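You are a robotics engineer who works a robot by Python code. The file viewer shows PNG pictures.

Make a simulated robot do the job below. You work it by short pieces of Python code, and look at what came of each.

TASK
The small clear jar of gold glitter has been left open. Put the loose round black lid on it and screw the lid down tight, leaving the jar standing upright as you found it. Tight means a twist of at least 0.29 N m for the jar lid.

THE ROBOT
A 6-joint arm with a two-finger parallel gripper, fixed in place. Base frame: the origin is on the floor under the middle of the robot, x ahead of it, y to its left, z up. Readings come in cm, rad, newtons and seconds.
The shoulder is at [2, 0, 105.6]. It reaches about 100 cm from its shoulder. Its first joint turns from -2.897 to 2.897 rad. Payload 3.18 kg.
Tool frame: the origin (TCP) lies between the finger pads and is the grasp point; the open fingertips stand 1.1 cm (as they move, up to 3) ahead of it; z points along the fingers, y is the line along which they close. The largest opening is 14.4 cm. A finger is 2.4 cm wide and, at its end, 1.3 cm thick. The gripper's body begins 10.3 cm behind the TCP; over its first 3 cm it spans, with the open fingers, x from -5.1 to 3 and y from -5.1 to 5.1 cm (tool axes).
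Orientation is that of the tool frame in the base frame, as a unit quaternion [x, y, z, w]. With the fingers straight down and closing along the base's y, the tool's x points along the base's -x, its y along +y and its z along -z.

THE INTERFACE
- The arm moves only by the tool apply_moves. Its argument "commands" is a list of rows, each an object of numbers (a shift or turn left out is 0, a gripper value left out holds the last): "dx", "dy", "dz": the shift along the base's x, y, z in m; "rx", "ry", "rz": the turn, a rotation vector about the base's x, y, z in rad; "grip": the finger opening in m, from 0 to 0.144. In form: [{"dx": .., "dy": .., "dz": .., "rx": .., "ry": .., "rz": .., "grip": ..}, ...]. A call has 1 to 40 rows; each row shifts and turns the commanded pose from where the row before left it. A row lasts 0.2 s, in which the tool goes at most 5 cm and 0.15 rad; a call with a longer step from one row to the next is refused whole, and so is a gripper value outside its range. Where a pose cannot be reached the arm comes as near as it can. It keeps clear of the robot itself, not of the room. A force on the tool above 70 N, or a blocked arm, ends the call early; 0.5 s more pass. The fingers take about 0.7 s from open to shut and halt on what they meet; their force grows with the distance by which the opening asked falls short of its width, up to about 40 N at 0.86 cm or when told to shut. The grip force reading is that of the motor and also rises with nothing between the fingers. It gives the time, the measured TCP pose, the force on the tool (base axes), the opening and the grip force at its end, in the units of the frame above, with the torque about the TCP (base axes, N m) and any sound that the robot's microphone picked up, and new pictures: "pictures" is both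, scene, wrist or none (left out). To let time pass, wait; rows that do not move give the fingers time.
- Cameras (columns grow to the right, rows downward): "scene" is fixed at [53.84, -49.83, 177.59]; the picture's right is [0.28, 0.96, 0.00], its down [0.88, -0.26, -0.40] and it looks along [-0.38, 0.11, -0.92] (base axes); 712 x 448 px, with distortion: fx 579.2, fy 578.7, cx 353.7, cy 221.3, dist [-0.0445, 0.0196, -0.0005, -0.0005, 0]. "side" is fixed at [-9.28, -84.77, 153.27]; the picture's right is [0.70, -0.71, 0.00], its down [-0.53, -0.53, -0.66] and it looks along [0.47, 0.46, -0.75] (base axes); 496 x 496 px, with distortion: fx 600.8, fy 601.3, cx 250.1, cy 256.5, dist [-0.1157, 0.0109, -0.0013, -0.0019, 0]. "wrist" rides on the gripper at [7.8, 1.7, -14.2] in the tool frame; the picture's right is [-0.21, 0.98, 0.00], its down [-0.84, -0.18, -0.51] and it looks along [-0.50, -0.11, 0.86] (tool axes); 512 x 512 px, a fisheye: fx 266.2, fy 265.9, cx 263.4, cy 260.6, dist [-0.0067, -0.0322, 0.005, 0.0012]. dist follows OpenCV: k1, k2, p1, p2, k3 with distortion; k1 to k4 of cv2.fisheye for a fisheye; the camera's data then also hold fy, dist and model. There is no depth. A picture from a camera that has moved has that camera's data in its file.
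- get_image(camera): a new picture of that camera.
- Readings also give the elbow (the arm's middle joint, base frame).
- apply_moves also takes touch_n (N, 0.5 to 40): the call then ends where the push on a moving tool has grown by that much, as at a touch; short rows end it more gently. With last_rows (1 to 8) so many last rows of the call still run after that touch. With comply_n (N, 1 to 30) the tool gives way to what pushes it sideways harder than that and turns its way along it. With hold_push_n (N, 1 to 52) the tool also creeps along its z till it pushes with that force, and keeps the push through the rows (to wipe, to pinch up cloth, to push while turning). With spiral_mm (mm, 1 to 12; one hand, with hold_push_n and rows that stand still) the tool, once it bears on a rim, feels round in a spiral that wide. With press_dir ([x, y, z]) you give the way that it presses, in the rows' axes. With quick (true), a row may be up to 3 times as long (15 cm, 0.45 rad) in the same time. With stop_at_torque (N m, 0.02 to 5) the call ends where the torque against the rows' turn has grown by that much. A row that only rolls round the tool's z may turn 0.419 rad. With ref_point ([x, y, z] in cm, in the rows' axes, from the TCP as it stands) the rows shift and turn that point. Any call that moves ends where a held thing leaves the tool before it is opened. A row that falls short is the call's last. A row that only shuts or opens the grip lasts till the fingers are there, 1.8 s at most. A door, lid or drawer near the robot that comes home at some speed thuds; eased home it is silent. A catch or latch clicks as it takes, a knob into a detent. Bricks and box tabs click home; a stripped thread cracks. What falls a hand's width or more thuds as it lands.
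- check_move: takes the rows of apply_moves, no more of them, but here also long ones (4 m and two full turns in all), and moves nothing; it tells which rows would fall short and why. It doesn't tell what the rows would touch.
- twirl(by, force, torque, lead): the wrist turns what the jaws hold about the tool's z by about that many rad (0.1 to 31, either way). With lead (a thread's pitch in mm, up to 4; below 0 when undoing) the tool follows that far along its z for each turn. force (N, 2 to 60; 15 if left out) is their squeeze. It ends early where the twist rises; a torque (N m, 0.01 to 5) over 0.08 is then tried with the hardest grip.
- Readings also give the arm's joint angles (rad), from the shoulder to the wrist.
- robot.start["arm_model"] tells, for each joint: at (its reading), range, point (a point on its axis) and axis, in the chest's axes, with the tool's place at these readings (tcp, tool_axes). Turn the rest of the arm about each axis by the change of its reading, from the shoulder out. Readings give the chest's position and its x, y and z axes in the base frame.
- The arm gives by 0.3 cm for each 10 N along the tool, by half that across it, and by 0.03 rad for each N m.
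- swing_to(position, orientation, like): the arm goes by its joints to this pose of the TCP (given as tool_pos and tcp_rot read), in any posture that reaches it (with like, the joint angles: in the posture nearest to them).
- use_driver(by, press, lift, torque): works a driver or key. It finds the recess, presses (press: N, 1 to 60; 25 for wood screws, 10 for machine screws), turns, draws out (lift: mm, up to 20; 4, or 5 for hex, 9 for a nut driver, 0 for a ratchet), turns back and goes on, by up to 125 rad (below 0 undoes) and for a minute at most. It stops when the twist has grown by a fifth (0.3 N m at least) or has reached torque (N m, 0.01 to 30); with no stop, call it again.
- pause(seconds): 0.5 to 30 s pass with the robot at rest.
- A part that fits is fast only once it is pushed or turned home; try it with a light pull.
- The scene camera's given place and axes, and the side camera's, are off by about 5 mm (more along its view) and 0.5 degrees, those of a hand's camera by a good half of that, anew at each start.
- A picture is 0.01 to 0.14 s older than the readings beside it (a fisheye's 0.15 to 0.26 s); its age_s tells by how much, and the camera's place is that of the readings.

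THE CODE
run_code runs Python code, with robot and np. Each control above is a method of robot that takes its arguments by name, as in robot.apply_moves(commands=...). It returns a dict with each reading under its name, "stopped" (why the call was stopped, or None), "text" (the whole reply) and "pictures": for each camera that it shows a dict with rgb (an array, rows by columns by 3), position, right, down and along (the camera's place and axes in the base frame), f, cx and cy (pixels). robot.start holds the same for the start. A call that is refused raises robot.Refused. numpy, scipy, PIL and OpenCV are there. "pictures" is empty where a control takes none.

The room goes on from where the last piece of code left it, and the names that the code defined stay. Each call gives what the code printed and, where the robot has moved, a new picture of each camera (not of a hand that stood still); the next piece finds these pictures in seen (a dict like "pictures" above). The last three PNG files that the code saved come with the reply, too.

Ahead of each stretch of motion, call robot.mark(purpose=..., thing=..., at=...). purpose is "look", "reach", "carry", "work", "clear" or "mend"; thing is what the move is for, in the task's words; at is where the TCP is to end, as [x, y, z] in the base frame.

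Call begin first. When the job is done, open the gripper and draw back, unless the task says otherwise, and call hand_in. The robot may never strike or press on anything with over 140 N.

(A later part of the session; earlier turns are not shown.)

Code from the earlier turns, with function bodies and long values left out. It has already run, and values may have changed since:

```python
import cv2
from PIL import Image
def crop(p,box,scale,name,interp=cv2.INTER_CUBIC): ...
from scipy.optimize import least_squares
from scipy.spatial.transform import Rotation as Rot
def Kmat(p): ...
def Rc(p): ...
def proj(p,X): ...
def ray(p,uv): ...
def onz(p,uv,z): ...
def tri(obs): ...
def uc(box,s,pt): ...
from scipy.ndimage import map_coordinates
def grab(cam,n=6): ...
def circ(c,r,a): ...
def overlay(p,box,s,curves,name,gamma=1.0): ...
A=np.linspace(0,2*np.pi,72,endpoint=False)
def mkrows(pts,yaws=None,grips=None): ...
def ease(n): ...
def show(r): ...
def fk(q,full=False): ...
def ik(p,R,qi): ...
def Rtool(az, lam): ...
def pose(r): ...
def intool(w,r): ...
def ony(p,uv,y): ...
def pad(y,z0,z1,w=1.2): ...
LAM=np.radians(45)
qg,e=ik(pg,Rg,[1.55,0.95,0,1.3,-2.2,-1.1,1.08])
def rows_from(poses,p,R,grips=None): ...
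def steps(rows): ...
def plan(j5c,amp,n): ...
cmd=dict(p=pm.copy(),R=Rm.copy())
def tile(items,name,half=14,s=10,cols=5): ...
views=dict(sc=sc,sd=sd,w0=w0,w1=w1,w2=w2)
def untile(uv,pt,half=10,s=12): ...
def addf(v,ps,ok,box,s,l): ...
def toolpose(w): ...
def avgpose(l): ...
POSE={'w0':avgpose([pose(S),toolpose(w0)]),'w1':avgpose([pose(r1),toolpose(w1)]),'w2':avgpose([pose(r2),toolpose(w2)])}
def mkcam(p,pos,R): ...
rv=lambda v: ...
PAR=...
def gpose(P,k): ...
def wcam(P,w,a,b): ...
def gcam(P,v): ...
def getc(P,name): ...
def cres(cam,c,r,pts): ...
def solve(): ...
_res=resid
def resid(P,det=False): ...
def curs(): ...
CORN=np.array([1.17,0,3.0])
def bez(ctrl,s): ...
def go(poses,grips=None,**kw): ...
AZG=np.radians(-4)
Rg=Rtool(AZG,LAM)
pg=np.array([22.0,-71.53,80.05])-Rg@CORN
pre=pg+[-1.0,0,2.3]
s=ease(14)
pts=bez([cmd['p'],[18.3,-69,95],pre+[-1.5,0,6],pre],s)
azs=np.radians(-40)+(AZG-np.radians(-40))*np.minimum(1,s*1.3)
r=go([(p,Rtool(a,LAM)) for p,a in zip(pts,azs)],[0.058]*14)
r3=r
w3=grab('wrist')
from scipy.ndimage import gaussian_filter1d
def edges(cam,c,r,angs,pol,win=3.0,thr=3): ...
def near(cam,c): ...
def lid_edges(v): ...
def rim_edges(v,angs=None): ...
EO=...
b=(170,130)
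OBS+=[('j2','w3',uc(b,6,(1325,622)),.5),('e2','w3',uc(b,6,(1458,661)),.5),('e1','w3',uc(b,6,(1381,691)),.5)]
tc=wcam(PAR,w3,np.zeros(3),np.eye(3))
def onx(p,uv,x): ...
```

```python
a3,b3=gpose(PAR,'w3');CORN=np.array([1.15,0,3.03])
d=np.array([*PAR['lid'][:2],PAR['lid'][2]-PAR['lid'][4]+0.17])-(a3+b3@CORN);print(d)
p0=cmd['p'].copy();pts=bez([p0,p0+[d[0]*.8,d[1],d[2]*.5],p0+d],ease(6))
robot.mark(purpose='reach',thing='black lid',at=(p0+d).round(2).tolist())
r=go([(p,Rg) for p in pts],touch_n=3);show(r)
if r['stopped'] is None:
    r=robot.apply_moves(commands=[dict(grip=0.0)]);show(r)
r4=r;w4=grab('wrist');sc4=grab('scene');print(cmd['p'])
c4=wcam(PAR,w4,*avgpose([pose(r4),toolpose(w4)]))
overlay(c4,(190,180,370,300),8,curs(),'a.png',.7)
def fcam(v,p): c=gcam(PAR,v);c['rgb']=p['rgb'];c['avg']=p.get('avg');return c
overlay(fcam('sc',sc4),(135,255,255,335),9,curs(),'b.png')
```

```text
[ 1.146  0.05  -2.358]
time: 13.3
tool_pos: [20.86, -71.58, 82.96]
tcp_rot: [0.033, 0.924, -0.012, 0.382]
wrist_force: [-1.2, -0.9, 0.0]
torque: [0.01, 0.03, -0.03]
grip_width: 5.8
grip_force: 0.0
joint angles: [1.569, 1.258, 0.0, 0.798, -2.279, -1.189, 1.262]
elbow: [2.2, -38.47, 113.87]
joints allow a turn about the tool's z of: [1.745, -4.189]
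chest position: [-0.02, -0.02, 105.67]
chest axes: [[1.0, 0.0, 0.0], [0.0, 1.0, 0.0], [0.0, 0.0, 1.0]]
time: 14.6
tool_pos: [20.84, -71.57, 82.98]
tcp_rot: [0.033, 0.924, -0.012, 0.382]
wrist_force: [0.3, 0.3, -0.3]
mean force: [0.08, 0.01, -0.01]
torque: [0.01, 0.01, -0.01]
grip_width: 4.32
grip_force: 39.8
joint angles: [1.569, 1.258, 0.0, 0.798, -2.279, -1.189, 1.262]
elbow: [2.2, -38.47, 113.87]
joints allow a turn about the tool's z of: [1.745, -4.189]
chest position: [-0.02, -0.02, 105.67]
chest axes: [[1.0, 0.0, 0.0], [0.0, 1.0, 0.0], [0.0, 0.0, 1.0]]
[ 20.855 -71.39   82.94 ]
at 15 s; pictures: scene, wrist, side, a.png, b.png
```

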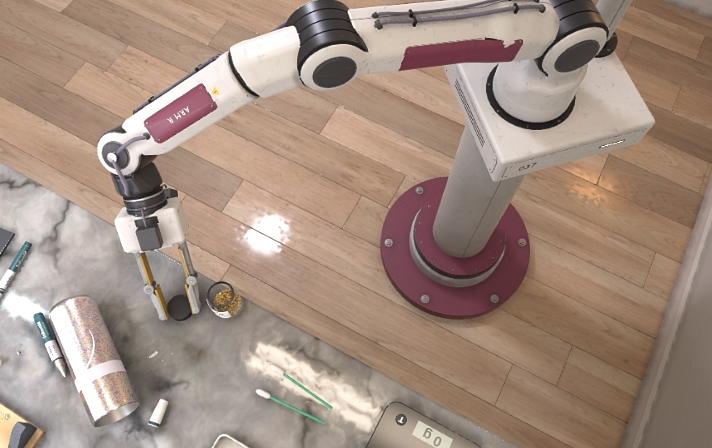

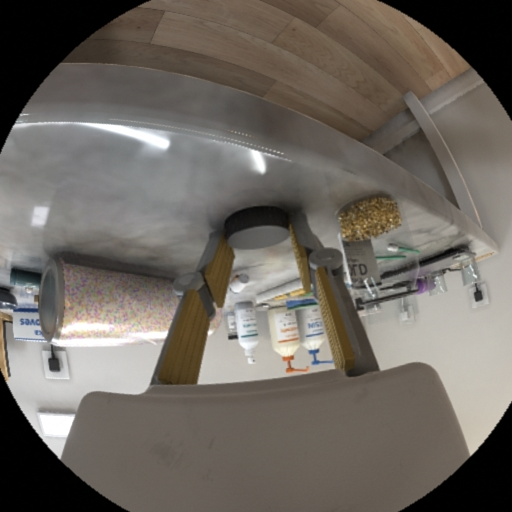

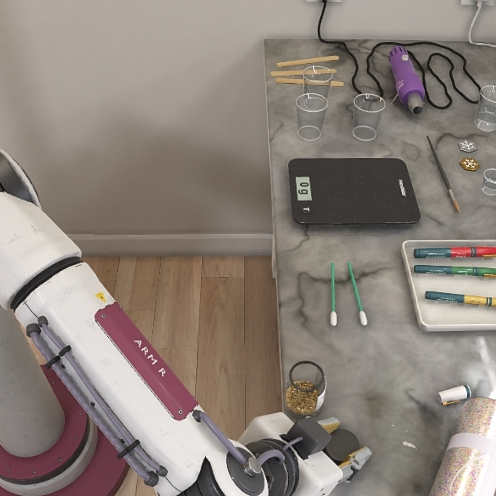

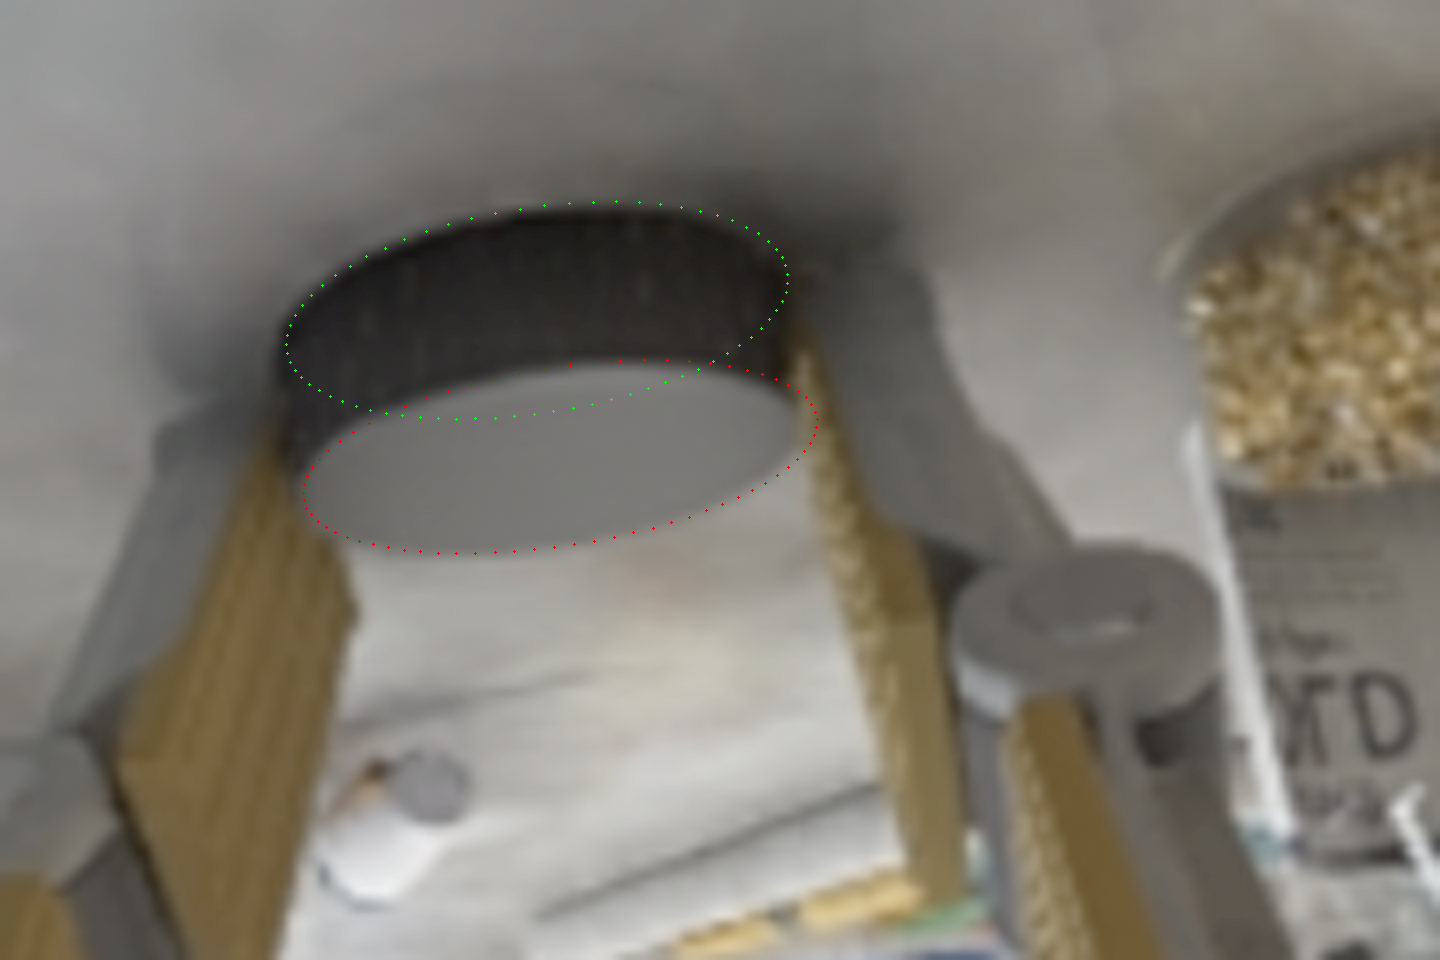

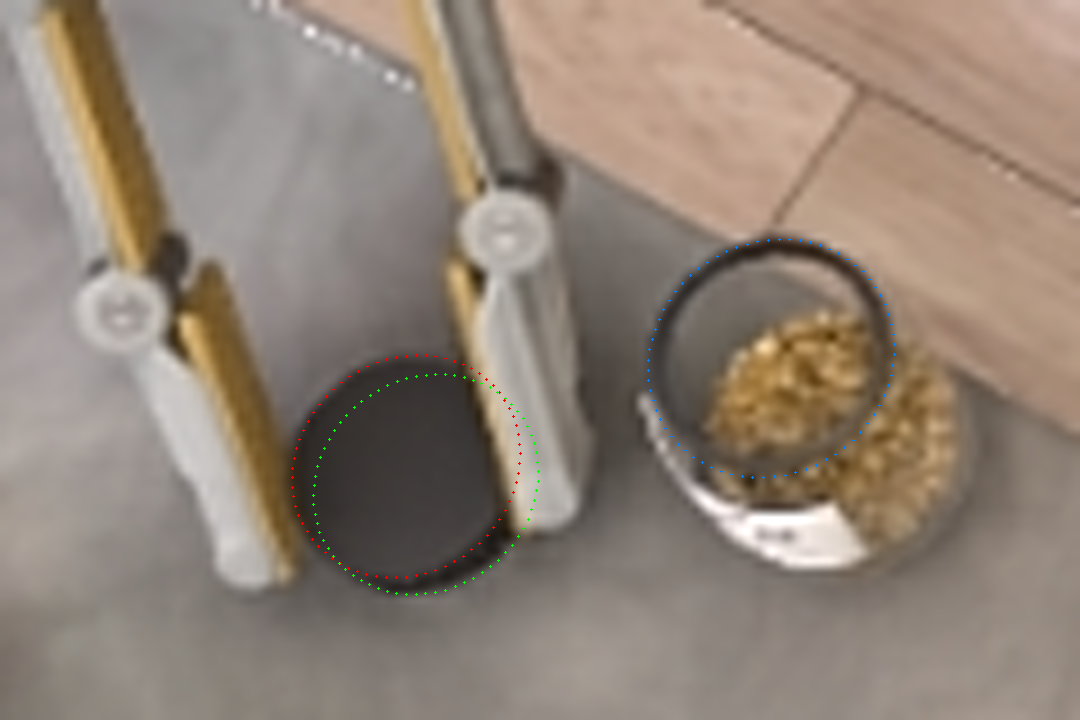

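```python
def fitlid(cam,c0,r=2.17,h=1.35,free_tilt=True,extra=None,far=1.0,nb=1.15,it=2,win=3):
    # c0: centre of the lid's top; returns centre and tilt
    x=np.r_[c0,0,0]
    def loc(cam,x):
        Rr=rv([x[3],x[4],0]);return mkcam(cam,Rr.T@(np.array(cam['position'])-x[:3]),Rc(cam)@Rr)
    for _ in range(it):
        c=loc(cam,x);a0=near(c,[0,0]);T=np.zeros(3);Bm=np.array([0,0,-h])
        E=[(cam,T,edges(c,T,r,a0+np.linspace(-1.1,1.1,16),-1,win)),(cam,T,edges(c,T,r,a0+np.pi+np.linspace(-far,far,14),1,win)),(cam,Bm,edges(c,Bm,r,a0+np.linspace(-nb,nb,18),1,win))]
        if extra is not None:
            ce,an=extra;E.append((ce,T,edges(loc(ce,x),T,r,an,1,1.5)))
        E=[e for e in E if len(e[2])]
        f=lambda x:np.concatenate([cres(loc(cm,x),cc,r,p) for cm,cc,p in E]+[x[3:]*(1 if free_tilt else 1e4)])
        o=least_squares(f,x,loss='soft_l1',f_scale=.4);x=o.x
    Rr=rv([x[3],x[4],0])
    return x,np.sqrt((o.fun**2).mean()),[circ((0,0,0),r,A)@Rr.T+x[:3],circ((0,0,-h),r,A)@Rr.T+x[:3]]+[p for cm,_,p in E if cm is cam]
a4,b4=avgpose([pose(r4),toolpose(w4)])
for ft in(True,False):
    x,e,cv=fitlid(c4,PAR['lid'][:3],free_tilt=ft);print(x,e,b4.T@(x[:3]-a4),b4.T@(x[:3]-[0,0,1.35]-a4))
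print('from table fit',b4.T@(PAR['lid'][:3]-a4),'up in tool',b4.T@[0,0,1],Rg.T@[0,0,1])
LT=b4.T@(PAR['lid'][:3]-a4);LT[1]=0   # centre of the lid's top in the tool frame
J=PAR['rim'][:3].copy();HEAD=np.arctan2(J[1],J[0]-2);print(np.degrees(HEAD))
for ph in (88,92,95,98):
    R=Rtool(HEAD+np.radians(ph),LAM);print(ph,ik(J+[0,0,2.2]-R@LT,R,qg))
```

```text
[ 22.037 -71.7    81.219   0.001  -0.002] 0.2095069941120171 [ 0.347 -0.029  2.091] [ 1.3   -0.033  3.047]
[ 22.017 -71.696  81.227   0.     -0.   ] 0.21775529181144734 [ 0.356 -0.026  2.071] [ 1.309 -0.03   3.027]
from table fit [0.368 0.077 2.086] up in tool [-0.706  0.003 -0.708] [-0.707  0.    -0.707]
-71.14738794502829
88 (array([ 1.534,  1.121,  0.   ,  0.86 , -2.382, -1.454,  1.104]), np.float64(5.515266923679938e-14))
92 (array([ 1.528,  1.18 ,  0.   ,  0.733, -2.406, -1.544,  1.107]), np.float64(2.2823394556505156e-14))
95 (array([ 1.523,  1.235,  0.   ,  0.615, -2.42 , -1.621,  1.115]), np.float64(2.377330497188095e-14))
98 (array([ 1.518,  1.312,  0.   ,  0.45 , -2.429, -1.718,  1.139]), np.float64(5.428414373410497e-14))
at 15 s; pictures: none, as the robot has not moved
```

```python
LT=np.array([0.36,0,2.08]);H=1.33
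AZ0=HEAD+np.radians(92)
l0=cmd['p']+Rg@LT;l1=J+[0,0,H+0.8]
s=ease(14);L=bez([l0,l0+[0,0,9],l0+[0,0,11],l1+[0,0,3.5],l1],s)
u=np.clip((s-0.3)/0.7,0,1);azs=AZG+(AZ0-AZG)*u
poses=[(l-Rtool(a,LAM)@LT,Rtool(a,LAM)) for l,a in zip(L,azs)]
print(np.c_[L,np.linalg.norm((L-J)[:,:2],axis=1),L[:,2]-H-J[2]])
assert all((np.linalg.norm((l-J)[:2])>7.3) or (l[2]-H-J[2]>0.7) for l in L)
robot.mark(purpose='carry',thing='black lid',at=(poses[-1][0]-[0,0,1.0]).round(2).tolist())
r=go(poses);show(r);r5=r;print(cmd['p'])
w5=grab('wrist');sc5=grab('scene');sd5=grab('side')
views['w5']=w5;POSE['w5']=avgpose([pose(r5),toolpose(w5)]);PAR['pw5']=np.zeros(6)
a5,b5=gpose(PAR,'w5');c5=gcam(PAR,'w5');lc=a5+b5@LT;print(a5,lc)
cv=[circ(lc,2.17,A),circ(lc-[0,0,H],2.17,A),circ(*getc(PAR,'rim'),A)]
overlay(c5,(190,110,330,270),8,cv,'a.png',.7);overlay(fcam('sc',sc5),(165,250,265,330),10,cv,'b.png');overlay(fcam('sd',sd5),(260,325,360,425),9,cv,'c.png')
```

```text
[[ 22.069 -71.475  81.731   8.014  -6.236]
 [ 22.07  -71.47   83.084   8.009  -4.884]
 [ 22.079 -71.428  84.912   7.966  -3.055]
 [ 22.113 -71.267  86.849   7.802  -1.119]
 [ 22.197 -70.868  88.593   7.394   0.626]
 [ 22.354 -70.127  89.95    6.637   1.983]
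 [ 22.587 -69.025  90.825   5.51    2.858]
 [ 22.876 -67.662  91.208   4.117   3.24 ]
 [ 23.175 -66.249  91.148   2.672   3.181]
 [ 23.433 -65.031  90.745   1.428   2.778]
 [ 23.61  -64.192  90.133   0.57    2.165]
 [ 23.7   -63.768  89.479   0.137   1.511]
 [ 23.726 -63.644  88.967   0.01    1.   ]
 [ 23.728 -63.634  88.767   0.      0.8  ]]
time: 17.6
tool_pos: [22.57, -64.03, 91.31]
tcp_rot: [-0.166, 0.907, 0.07, 0.38]
wrist_force: [0.8, -0.6, 15.3]
torque: [0.26, -0.16, -0.09]
grip_width: 4.32
grip_force: 39.8
joint angles: [1.531, 1.176, 0.0, 0.728, -2.4, -1.555, 1.114]
elbow: [3.63, -37.75, 117.33]
joints allow a turn about the tool's z of: [1.92, -4.014]
chest position: [-0.03, -0.0, 105.67]
chest axes: [[1.0, 0.0, 0.0001], [0.0, 1.0, -0.0002], [-0.0001, 0.0002, 1.0]]
[ 22.592 -64.067  90.493]
[ 22.545 -64.154  91.189] [ 23.694 -63.717  89.473]
at 18 s; pictures: scene, wrist, side, a.png, b.png, c.png
```

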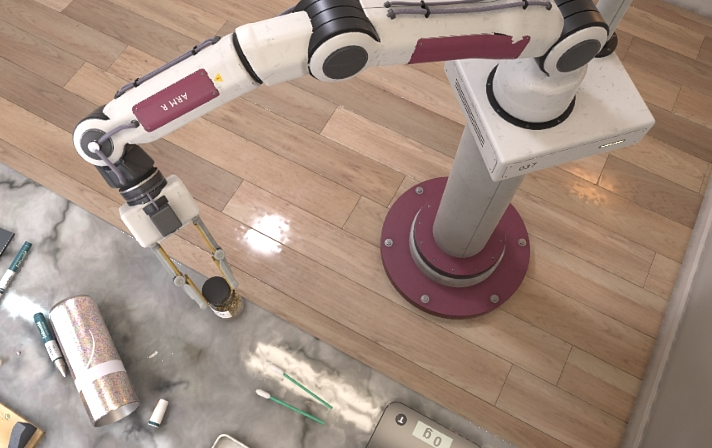

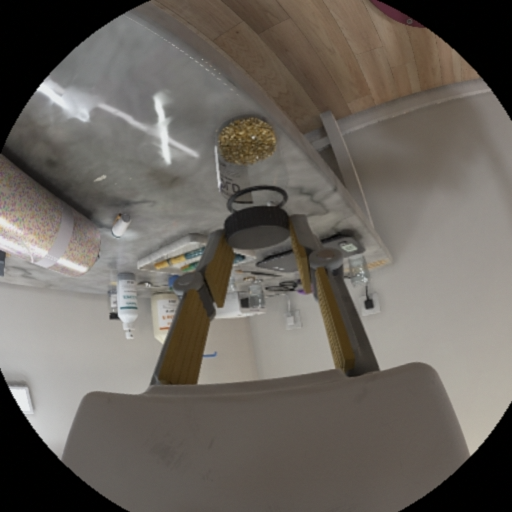

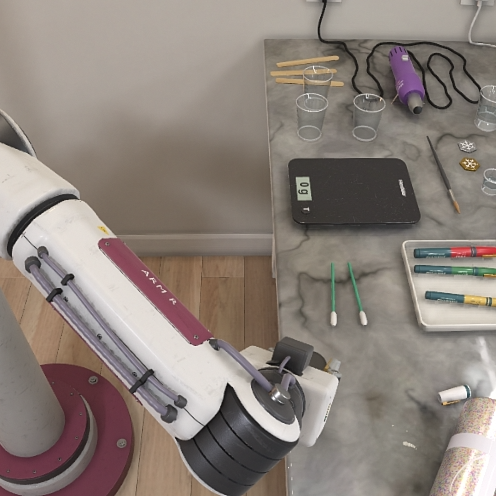

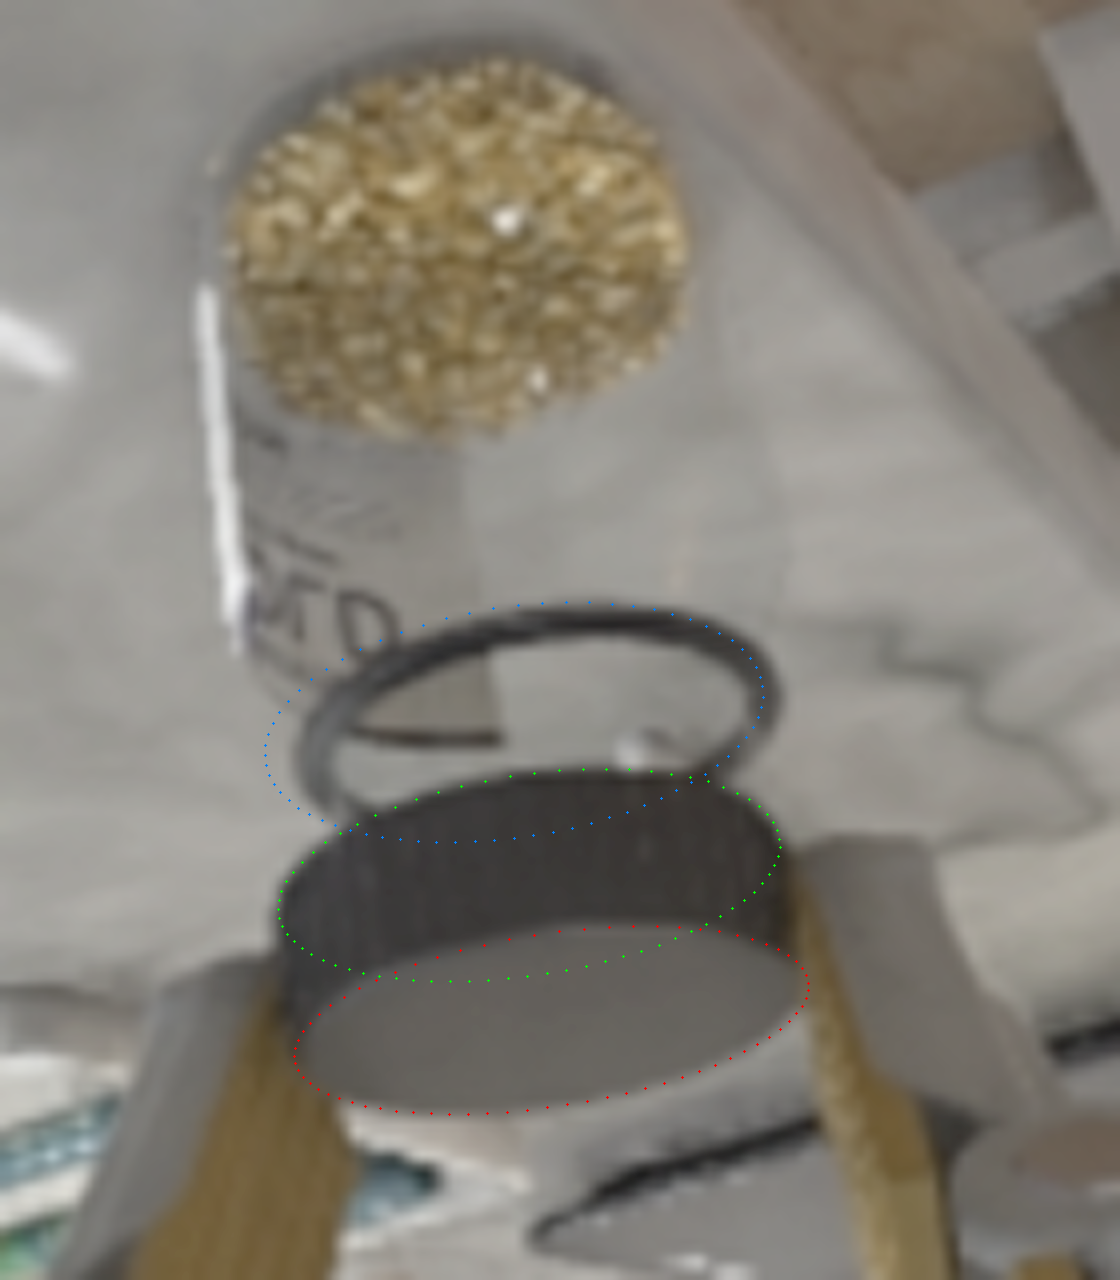

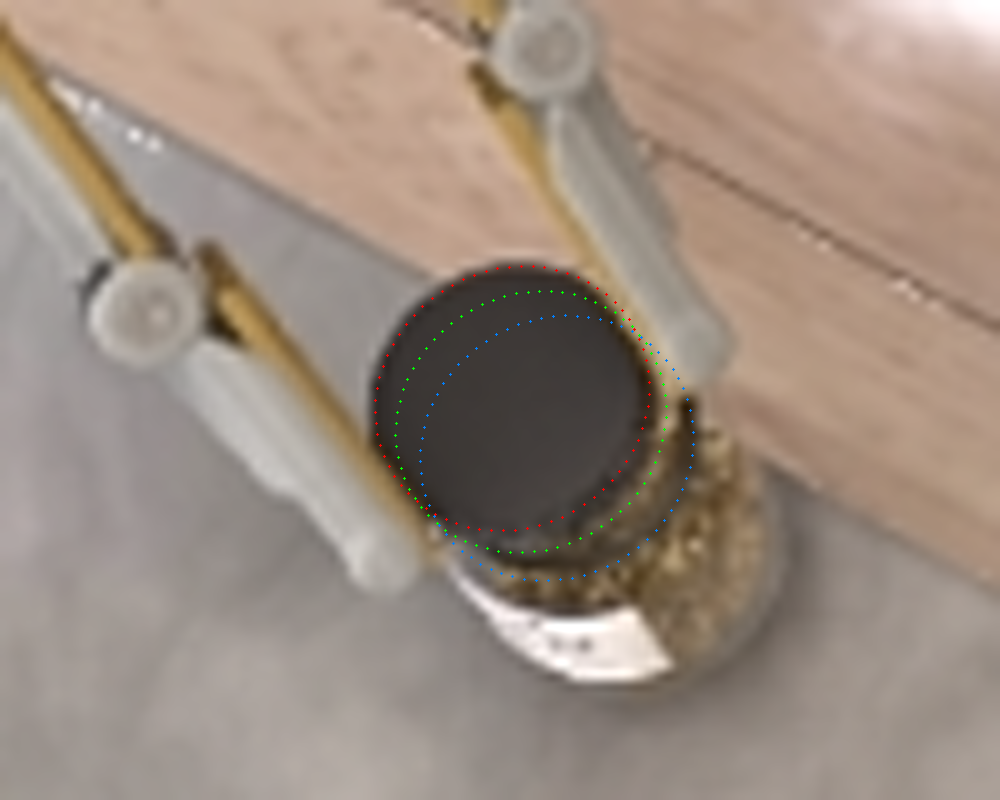

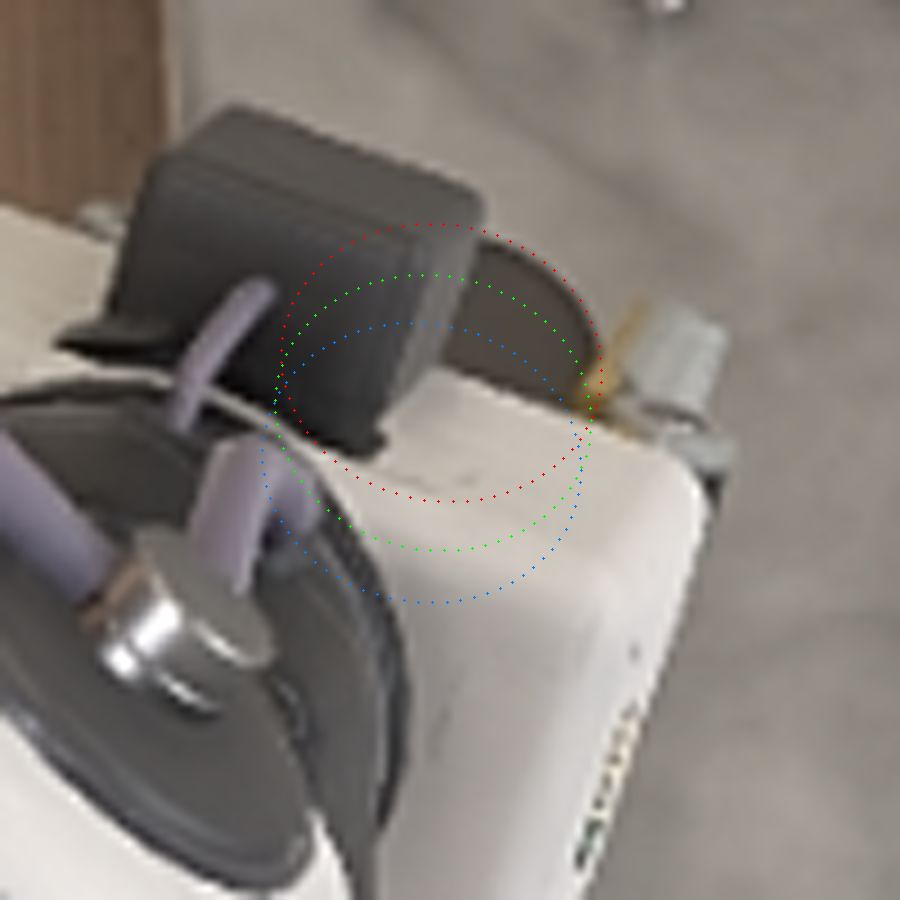

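```python
def enh(p,box,s,lo,hi,curves=(),cam=None,flip=False):
    x0,y0,x1,y1=box
    im=cv2.resize(p['avg'][y0:y1,x0:x1].astype(np.float32),None,fx=s,fy=s,interpolation=cv2.INTER_CUBIC)
    im=np.ascontiguousarray(np.clip((im-lo)/(hi-lo)*255,0,255).astype(np.uint8))
    cols=[(255,0,0),(0,255,0),(0,128,255),(255,0,255),(255,255,0),(0,255,255)]
    for i,C in enumerate(curves):
        for u in (proj(cam or p,C)-[x0,y0]+.5)*s-.5: cv2.circle(im,(int(round(u[0])),int(round(u[1]))),1,cols[i%6],-1)
    return im[::-1,::-1] if flip else im
A2=A[::3];nk=[circ((J[0],J[1],88.1),1.95,A2)]
Image.fromarray(np.hstack([enh(gcam(PAR,'w2'),(225,110,305,215),9,70,170,nk,flip=True),enh(c5,(215,125,295,230),9,70,170,nk,flip=True)])).save('a.png')
Image.fromarray(np.hstack([enh(gcam(PAR,'sd'),(275,345,340,425),10,100,180,nk),enh(c4,(345,240,425,340),8,70,200,nk,flip=True)])).save('b.png')
Image.fromarray(np.hstack([enh(p,(195,268,255,328),12,30,220) for p in (sc4,sc5)])).save('c.png')
```

```text
at 18 s; pictures: a.png, b.png, c.png
```

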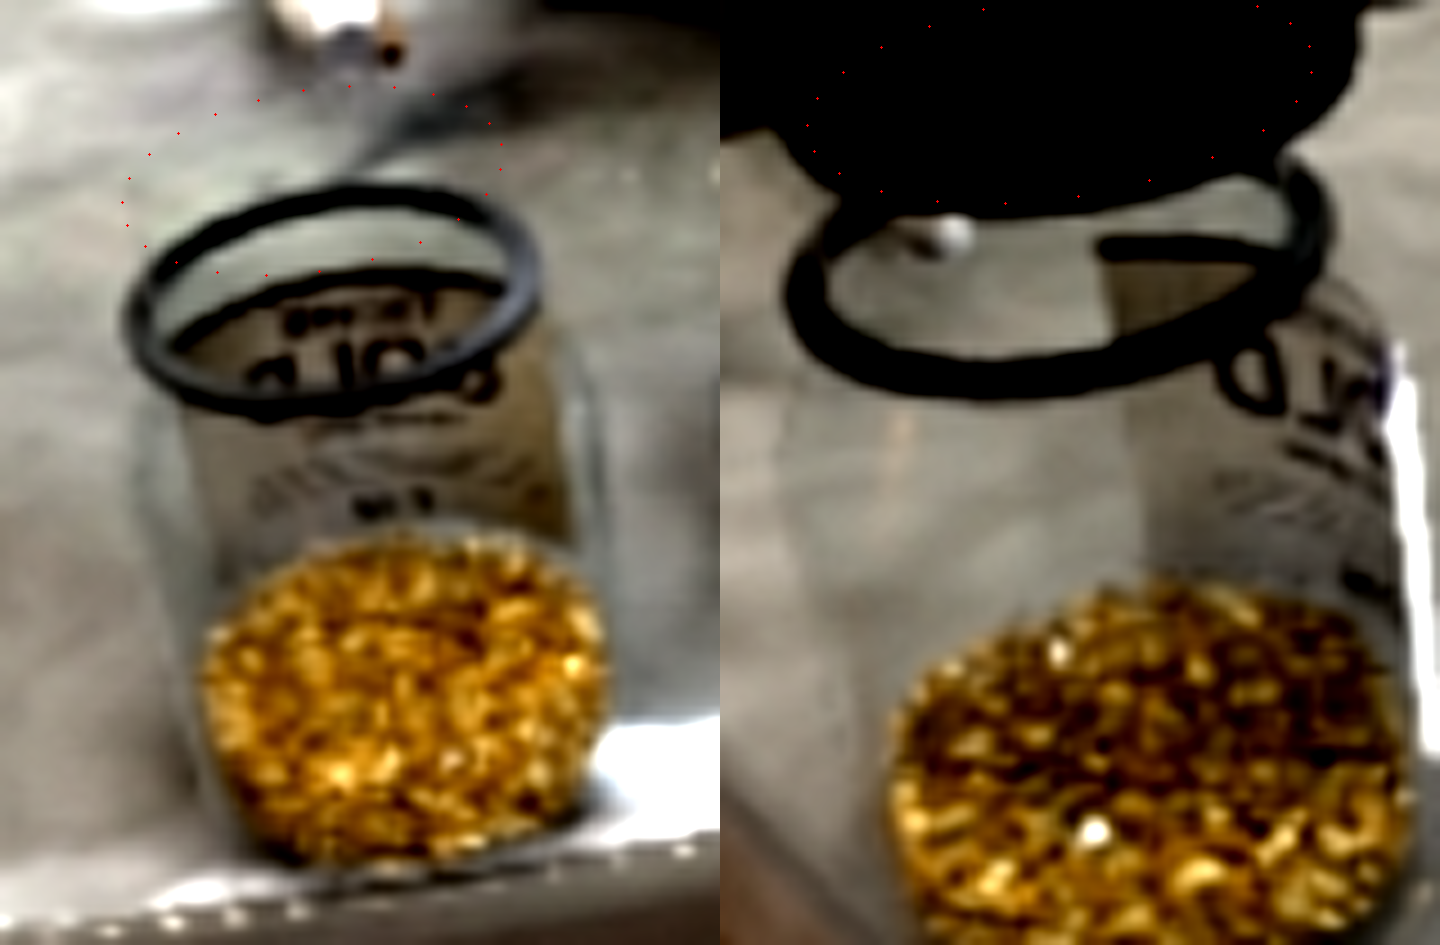

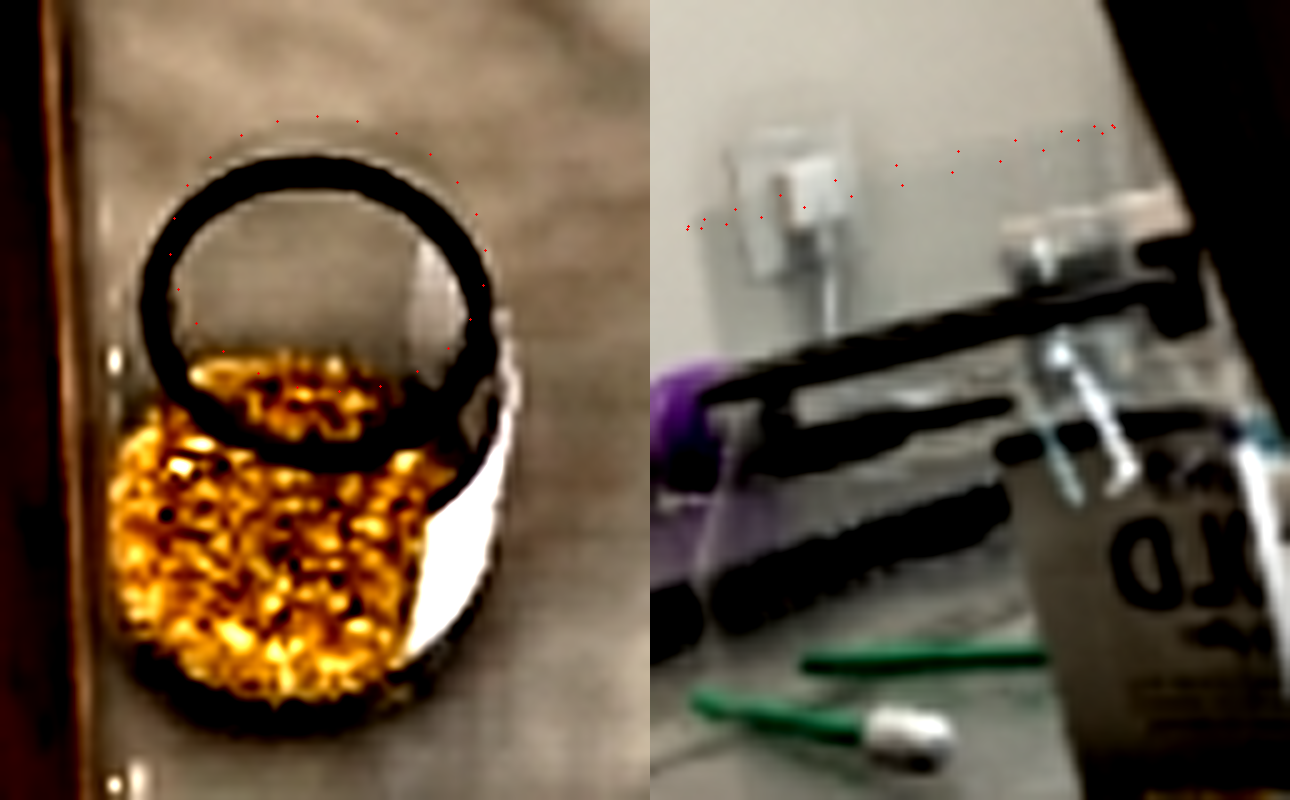

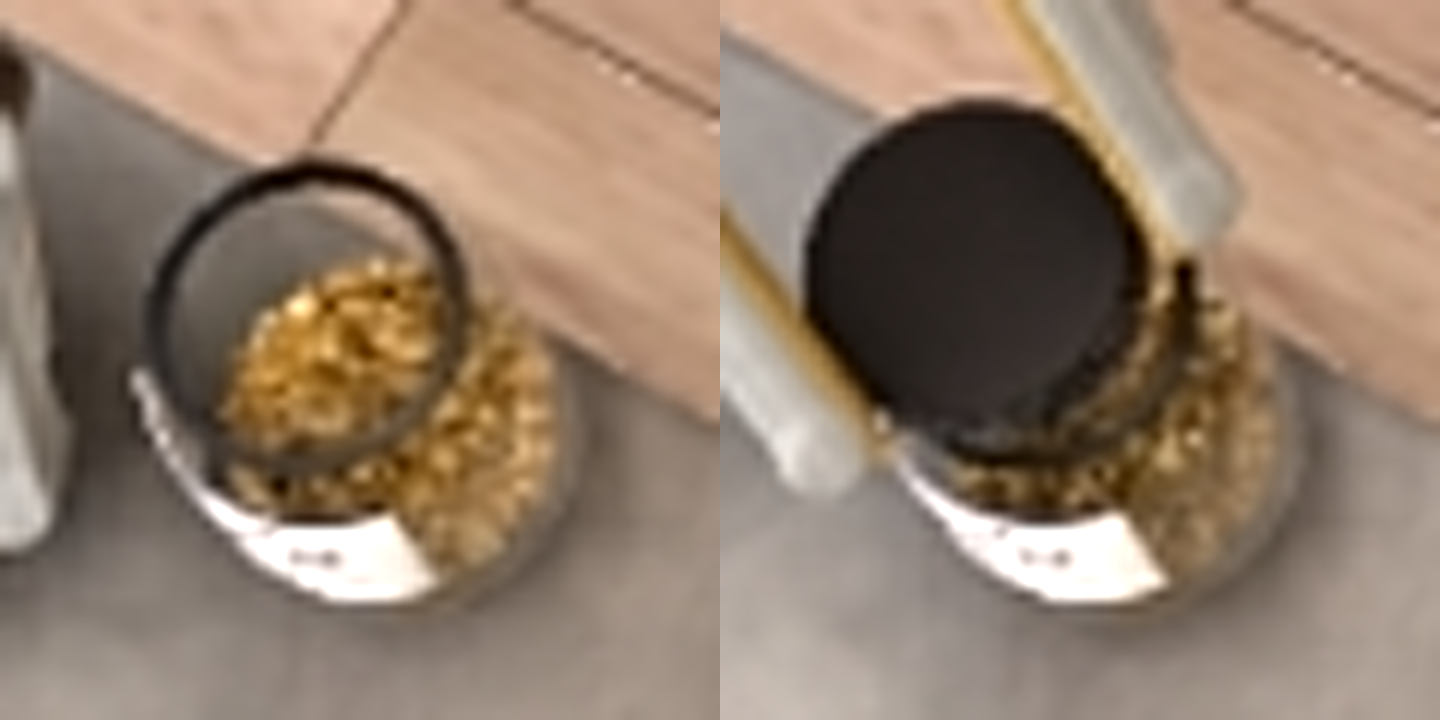

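```python
print('rot err',Rot.from_matrix(b5@cmd['R'].T).as_rotvec(),'pos err',a5-cmd['p'],'fk',fk(r5['joint angles'])[0],'fk4',fk(r4['joint angles'])[0],a4)
def ridge(cam,c,r,angs,win=3.0):
    g=cam['avg'].mean(2);u=proj(cam,circ(c,r,angs));t=proj(cam,circ(c,r,angs+1e-3))-u;t/=np.linalg.norm(t,axis=1)[:,None]
    nn=np.c_[t[:,1],-t[:,0]];ss=np.arange(-win-4,win+4.01,.1);out=[]
    for a,b in zip(u,nn):
        pts=a+ss[:,None]*b;pr=map_coordinates(g,[pts[:,1],pts[:,0]],order=1)
        d=gaussian_filter1d(pr,15,order=2);i=np.argmax(d[40:-40])+40;out.append(pts[i])
    return np.array(out)
def fitring(cams,c0,r=2.225,fixz=False):
    c=np.array(c0,float)
    for it in range(3):
        E=[(cam,edges(cam,c,r,near(cam,c)+an,1,w)) for cam,an,w in cams]
        o=least_squares(lambda x:np.concatenate([cres(cam,x,r,p) for cam,p in E]+[[(x[2]-c0[2])*(1e3 if fixz else 1)]]),c,loss='soft_l1',f_scale=.4);c=o.x
    return c,np.sqrt((o.fun**2).mean()),[p for _,p in E]
s5=fcam('sc',sc5);ty=b5[:,1];fw=np.cross(ty,[0,0,1])
an=np.linspace(-2.0,2.0,40)
rc,e,pts=fitring([(c5,an,3),(s5,np.linspace(-1.2,1.3,20),1.5)],J+.2*ty);print('ring',rc,e)
rc2,e,_=fitring([(c5,an,3)],J+.2*ty,2.2);print('ring wrist only',rc2,e)
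rc3,e,_=fitring([(s5,np.linspace(-1.2,1.3,20),1.5)],J+.2*ty,fixz=True);print('ring scene only',rc3,e)
rc3,e,_=fitring([(fcam('sc',sc4),np.linspace(-1.2,1.3,20),1.5)],J,fixz=True);print('ring scene only, before',rc3,e)
back=AZ0+np.pi+np.linspace(-1.1,1.1,14)
for ft in(True,False):
    x,e,cv=fitlid(c5,lc,free_tilt=ft,extra=(s5,back));print('lid',x,e,b5.T@(x[:3]-a5),'offset fw,ty',(rc-x[:3])@fw,(rc-x[:3])@ty)
overlay(c5,(205,170,315,260),12,cv+[circ(rc,2.225,A),pts[0]],'a.png',.7);overlay(s5,(190,265,255,325),14,cv[:2]+[circ(rc,2.225,A),pts[1]],'b.png',.7)
```

```text
rot err [ 0.003 -0.007 -0.001] pos err [-0.047 -0.086  0.696] fk [ 22.518 -64.062  91.144] fk4 [ 20.867 -71.412  82.935] [ 20.812 -71.591  82.945]
ring [ 23.684 -63.445  86.698] 0.36091271151634247
ring wrist only [ 23.652 -63.447  86.704] 0.3337655771940796
ring scene only [ 23.662 -63.492  86.638] 0.39752563714109274
ring scene only, before [ 23.743 -63.643  86.637] 0.4825583845031703
lid [ 23.627 -63.768  89.504  -0.001  -0.008] 0.39225100417922165 [ 0.394 -0.024  2.001] offset fw,ty 0.1682081833828459 0.2809050303657791
lid [ 23.619 -63.766  89.503   0.     -0.   ] 0.4293681608802062 [ 0.399 -0.019  1.997] offset fw,ty 0.17461940199764975 0.27599936627590504
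at 18 s; pictures: a.png, b.png
```

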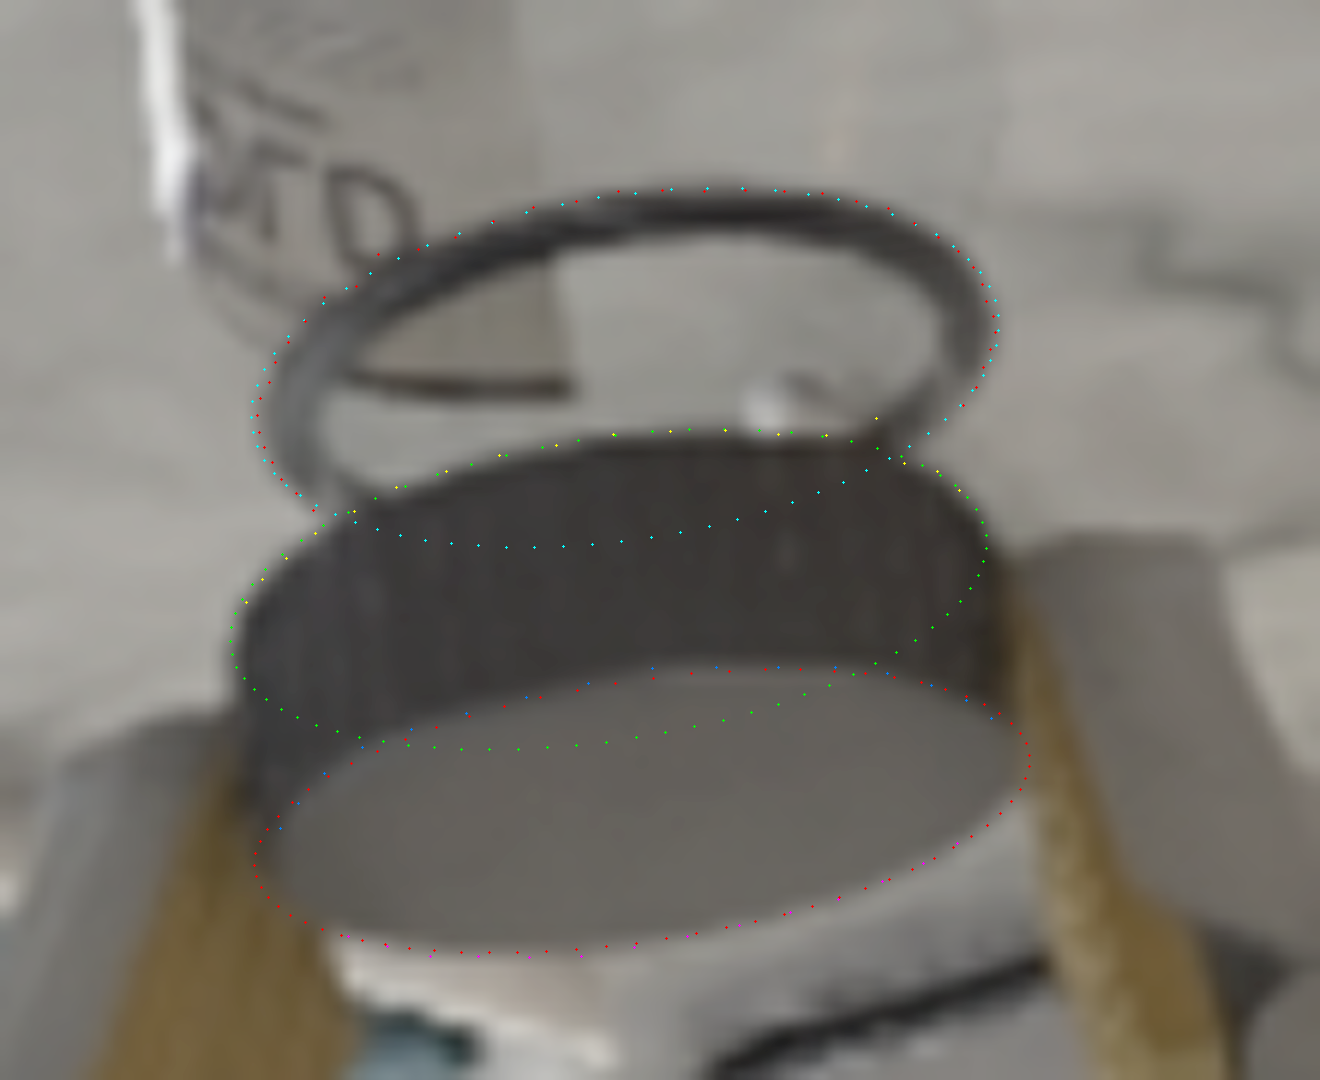

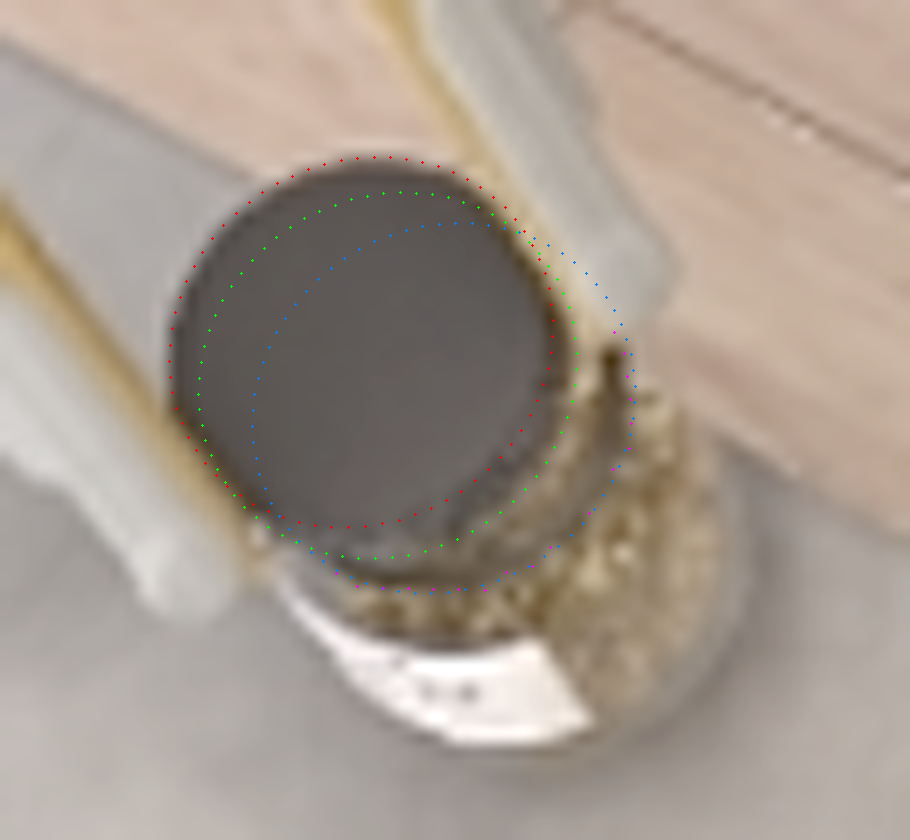

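```python
R5=cmd['R'];ty=R5[:,1];fw=np.cross(ty,[0,0,1]);Z=np.array([0,0,1.])
p0=cmd['p'].copy();off=0.09*fw+0.27*ty
pts=[p0+.4*Z,p0+.8*Z,p0+.95*Z,p0+1.0*Z+.5*off,p0+.95*Z+off]
robot.mark(purpose='mend',thing='black lid',at=pts[-1].round(2).tolist())
r=go([(p,R5) for p in pts]);show(r);print(cmd['p'])
def look(r,ring0,lid0=None,plot=True,anw=2.0):
    global cw,cs,ap,bp
    w=grab('wrist');s_=grab('scene');ap,bp=avgpose([pose(r),toolpose(w)]);cw=wcam(PAR,w,ap,bp);cs=fcam('sc',s_)
    ty=bp[:,1];fw=np.cross(ty,[0,0,1])
    print('pos err',ap-cmd['p'],'rot err',Rot.from_matrix(bp@cmd['R'].T).as_rotvec())
    rc,e,pts=fitring([(cw,np.linspace(-anw,anw,40),3)],ring0,2.2);print('ring',rc,round(e,2))
    x,e,cv=fitlid(cw,ap+bp@LT if lid0 is None else lid0);print('lid',x,round(e,2),'in tool',bp.T@(x[:3]-ap),'ring-lid fw,ty',round((rc-x[:3])@fw,3),round((rc-x[:3])@ty,3),'top-ring',round(x[2]-rc[2],3))
    if plot:
        overlay(cw,(190,120,330,270),8,cv[:2]+[circ(rc,2.2,A)],'a.png',.7);overlay(cs,(180,255,265,335),11,cv[:2]+[circ(rc,2.2,A)],'b.png',.7)
    return rc,x
rc,x=look(r,rc2)
rs,e,_=fitring([(cs,np.linspace(-1.2,1.3,20),1.5)],[rc[0],rc[1],J[2]],fixz=True);print('ring scene',rs)
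ls,e,_=fitring([(cs,AZ0+np.pi-near(cs,x)+np.linspace(-1.1,1.1,20),1.5)],x[:3],2.2,fixz=True);print('lid scene',ls,'model',ap+bp@LT)
```

```text
time: 19.1
tool_pos: [22.61, -63.76, 91.54]
tcp_rot: [-0.166, 0.909, 0.07, 0.376]
wrist_force: [-0.4, -0.5, -0.2]
torque: [0.0, 0.0, 0.02]
grip_width: 4.32
grip_force: 39.9
joint angles: [1.529, 1.154, 0.0, 0.763, -2.407, -1.541, 1.107]
elbow: [3.85, -37.6, 118.05]
joints allow a turn about the tool's z of: [1.745, -4.014]
chest position: [-0.02, -0.02, 105.67]
chest axes: [[1.0, 0.0, 0.0], [0.0, 1.0, 0.0], [0.0, 0.0, 1.0]]
[ 22.58  -63.783  91.443]
pos err [ 0.035 -0.053 -0.041] rot err [ 0.001  0.001 -0.002]
ring [ 23.669 -63.601  86.728] 0.25
lid [ 23.829 -63.416  89.641   0.001  -0.006] 0.51 in tool [ 0.335 -0.041  2.154] ring-lid fw,ty -0.215 -0.121 top-ring 2.913
ring scene [ 23.704 -63.634  86.637]
lid scene [ 23.651 -63.464  89.641] model [ 23.749 -63.403  89.676]
at 19 s; pictures: scene, wrist, side, a.png, b.png
```

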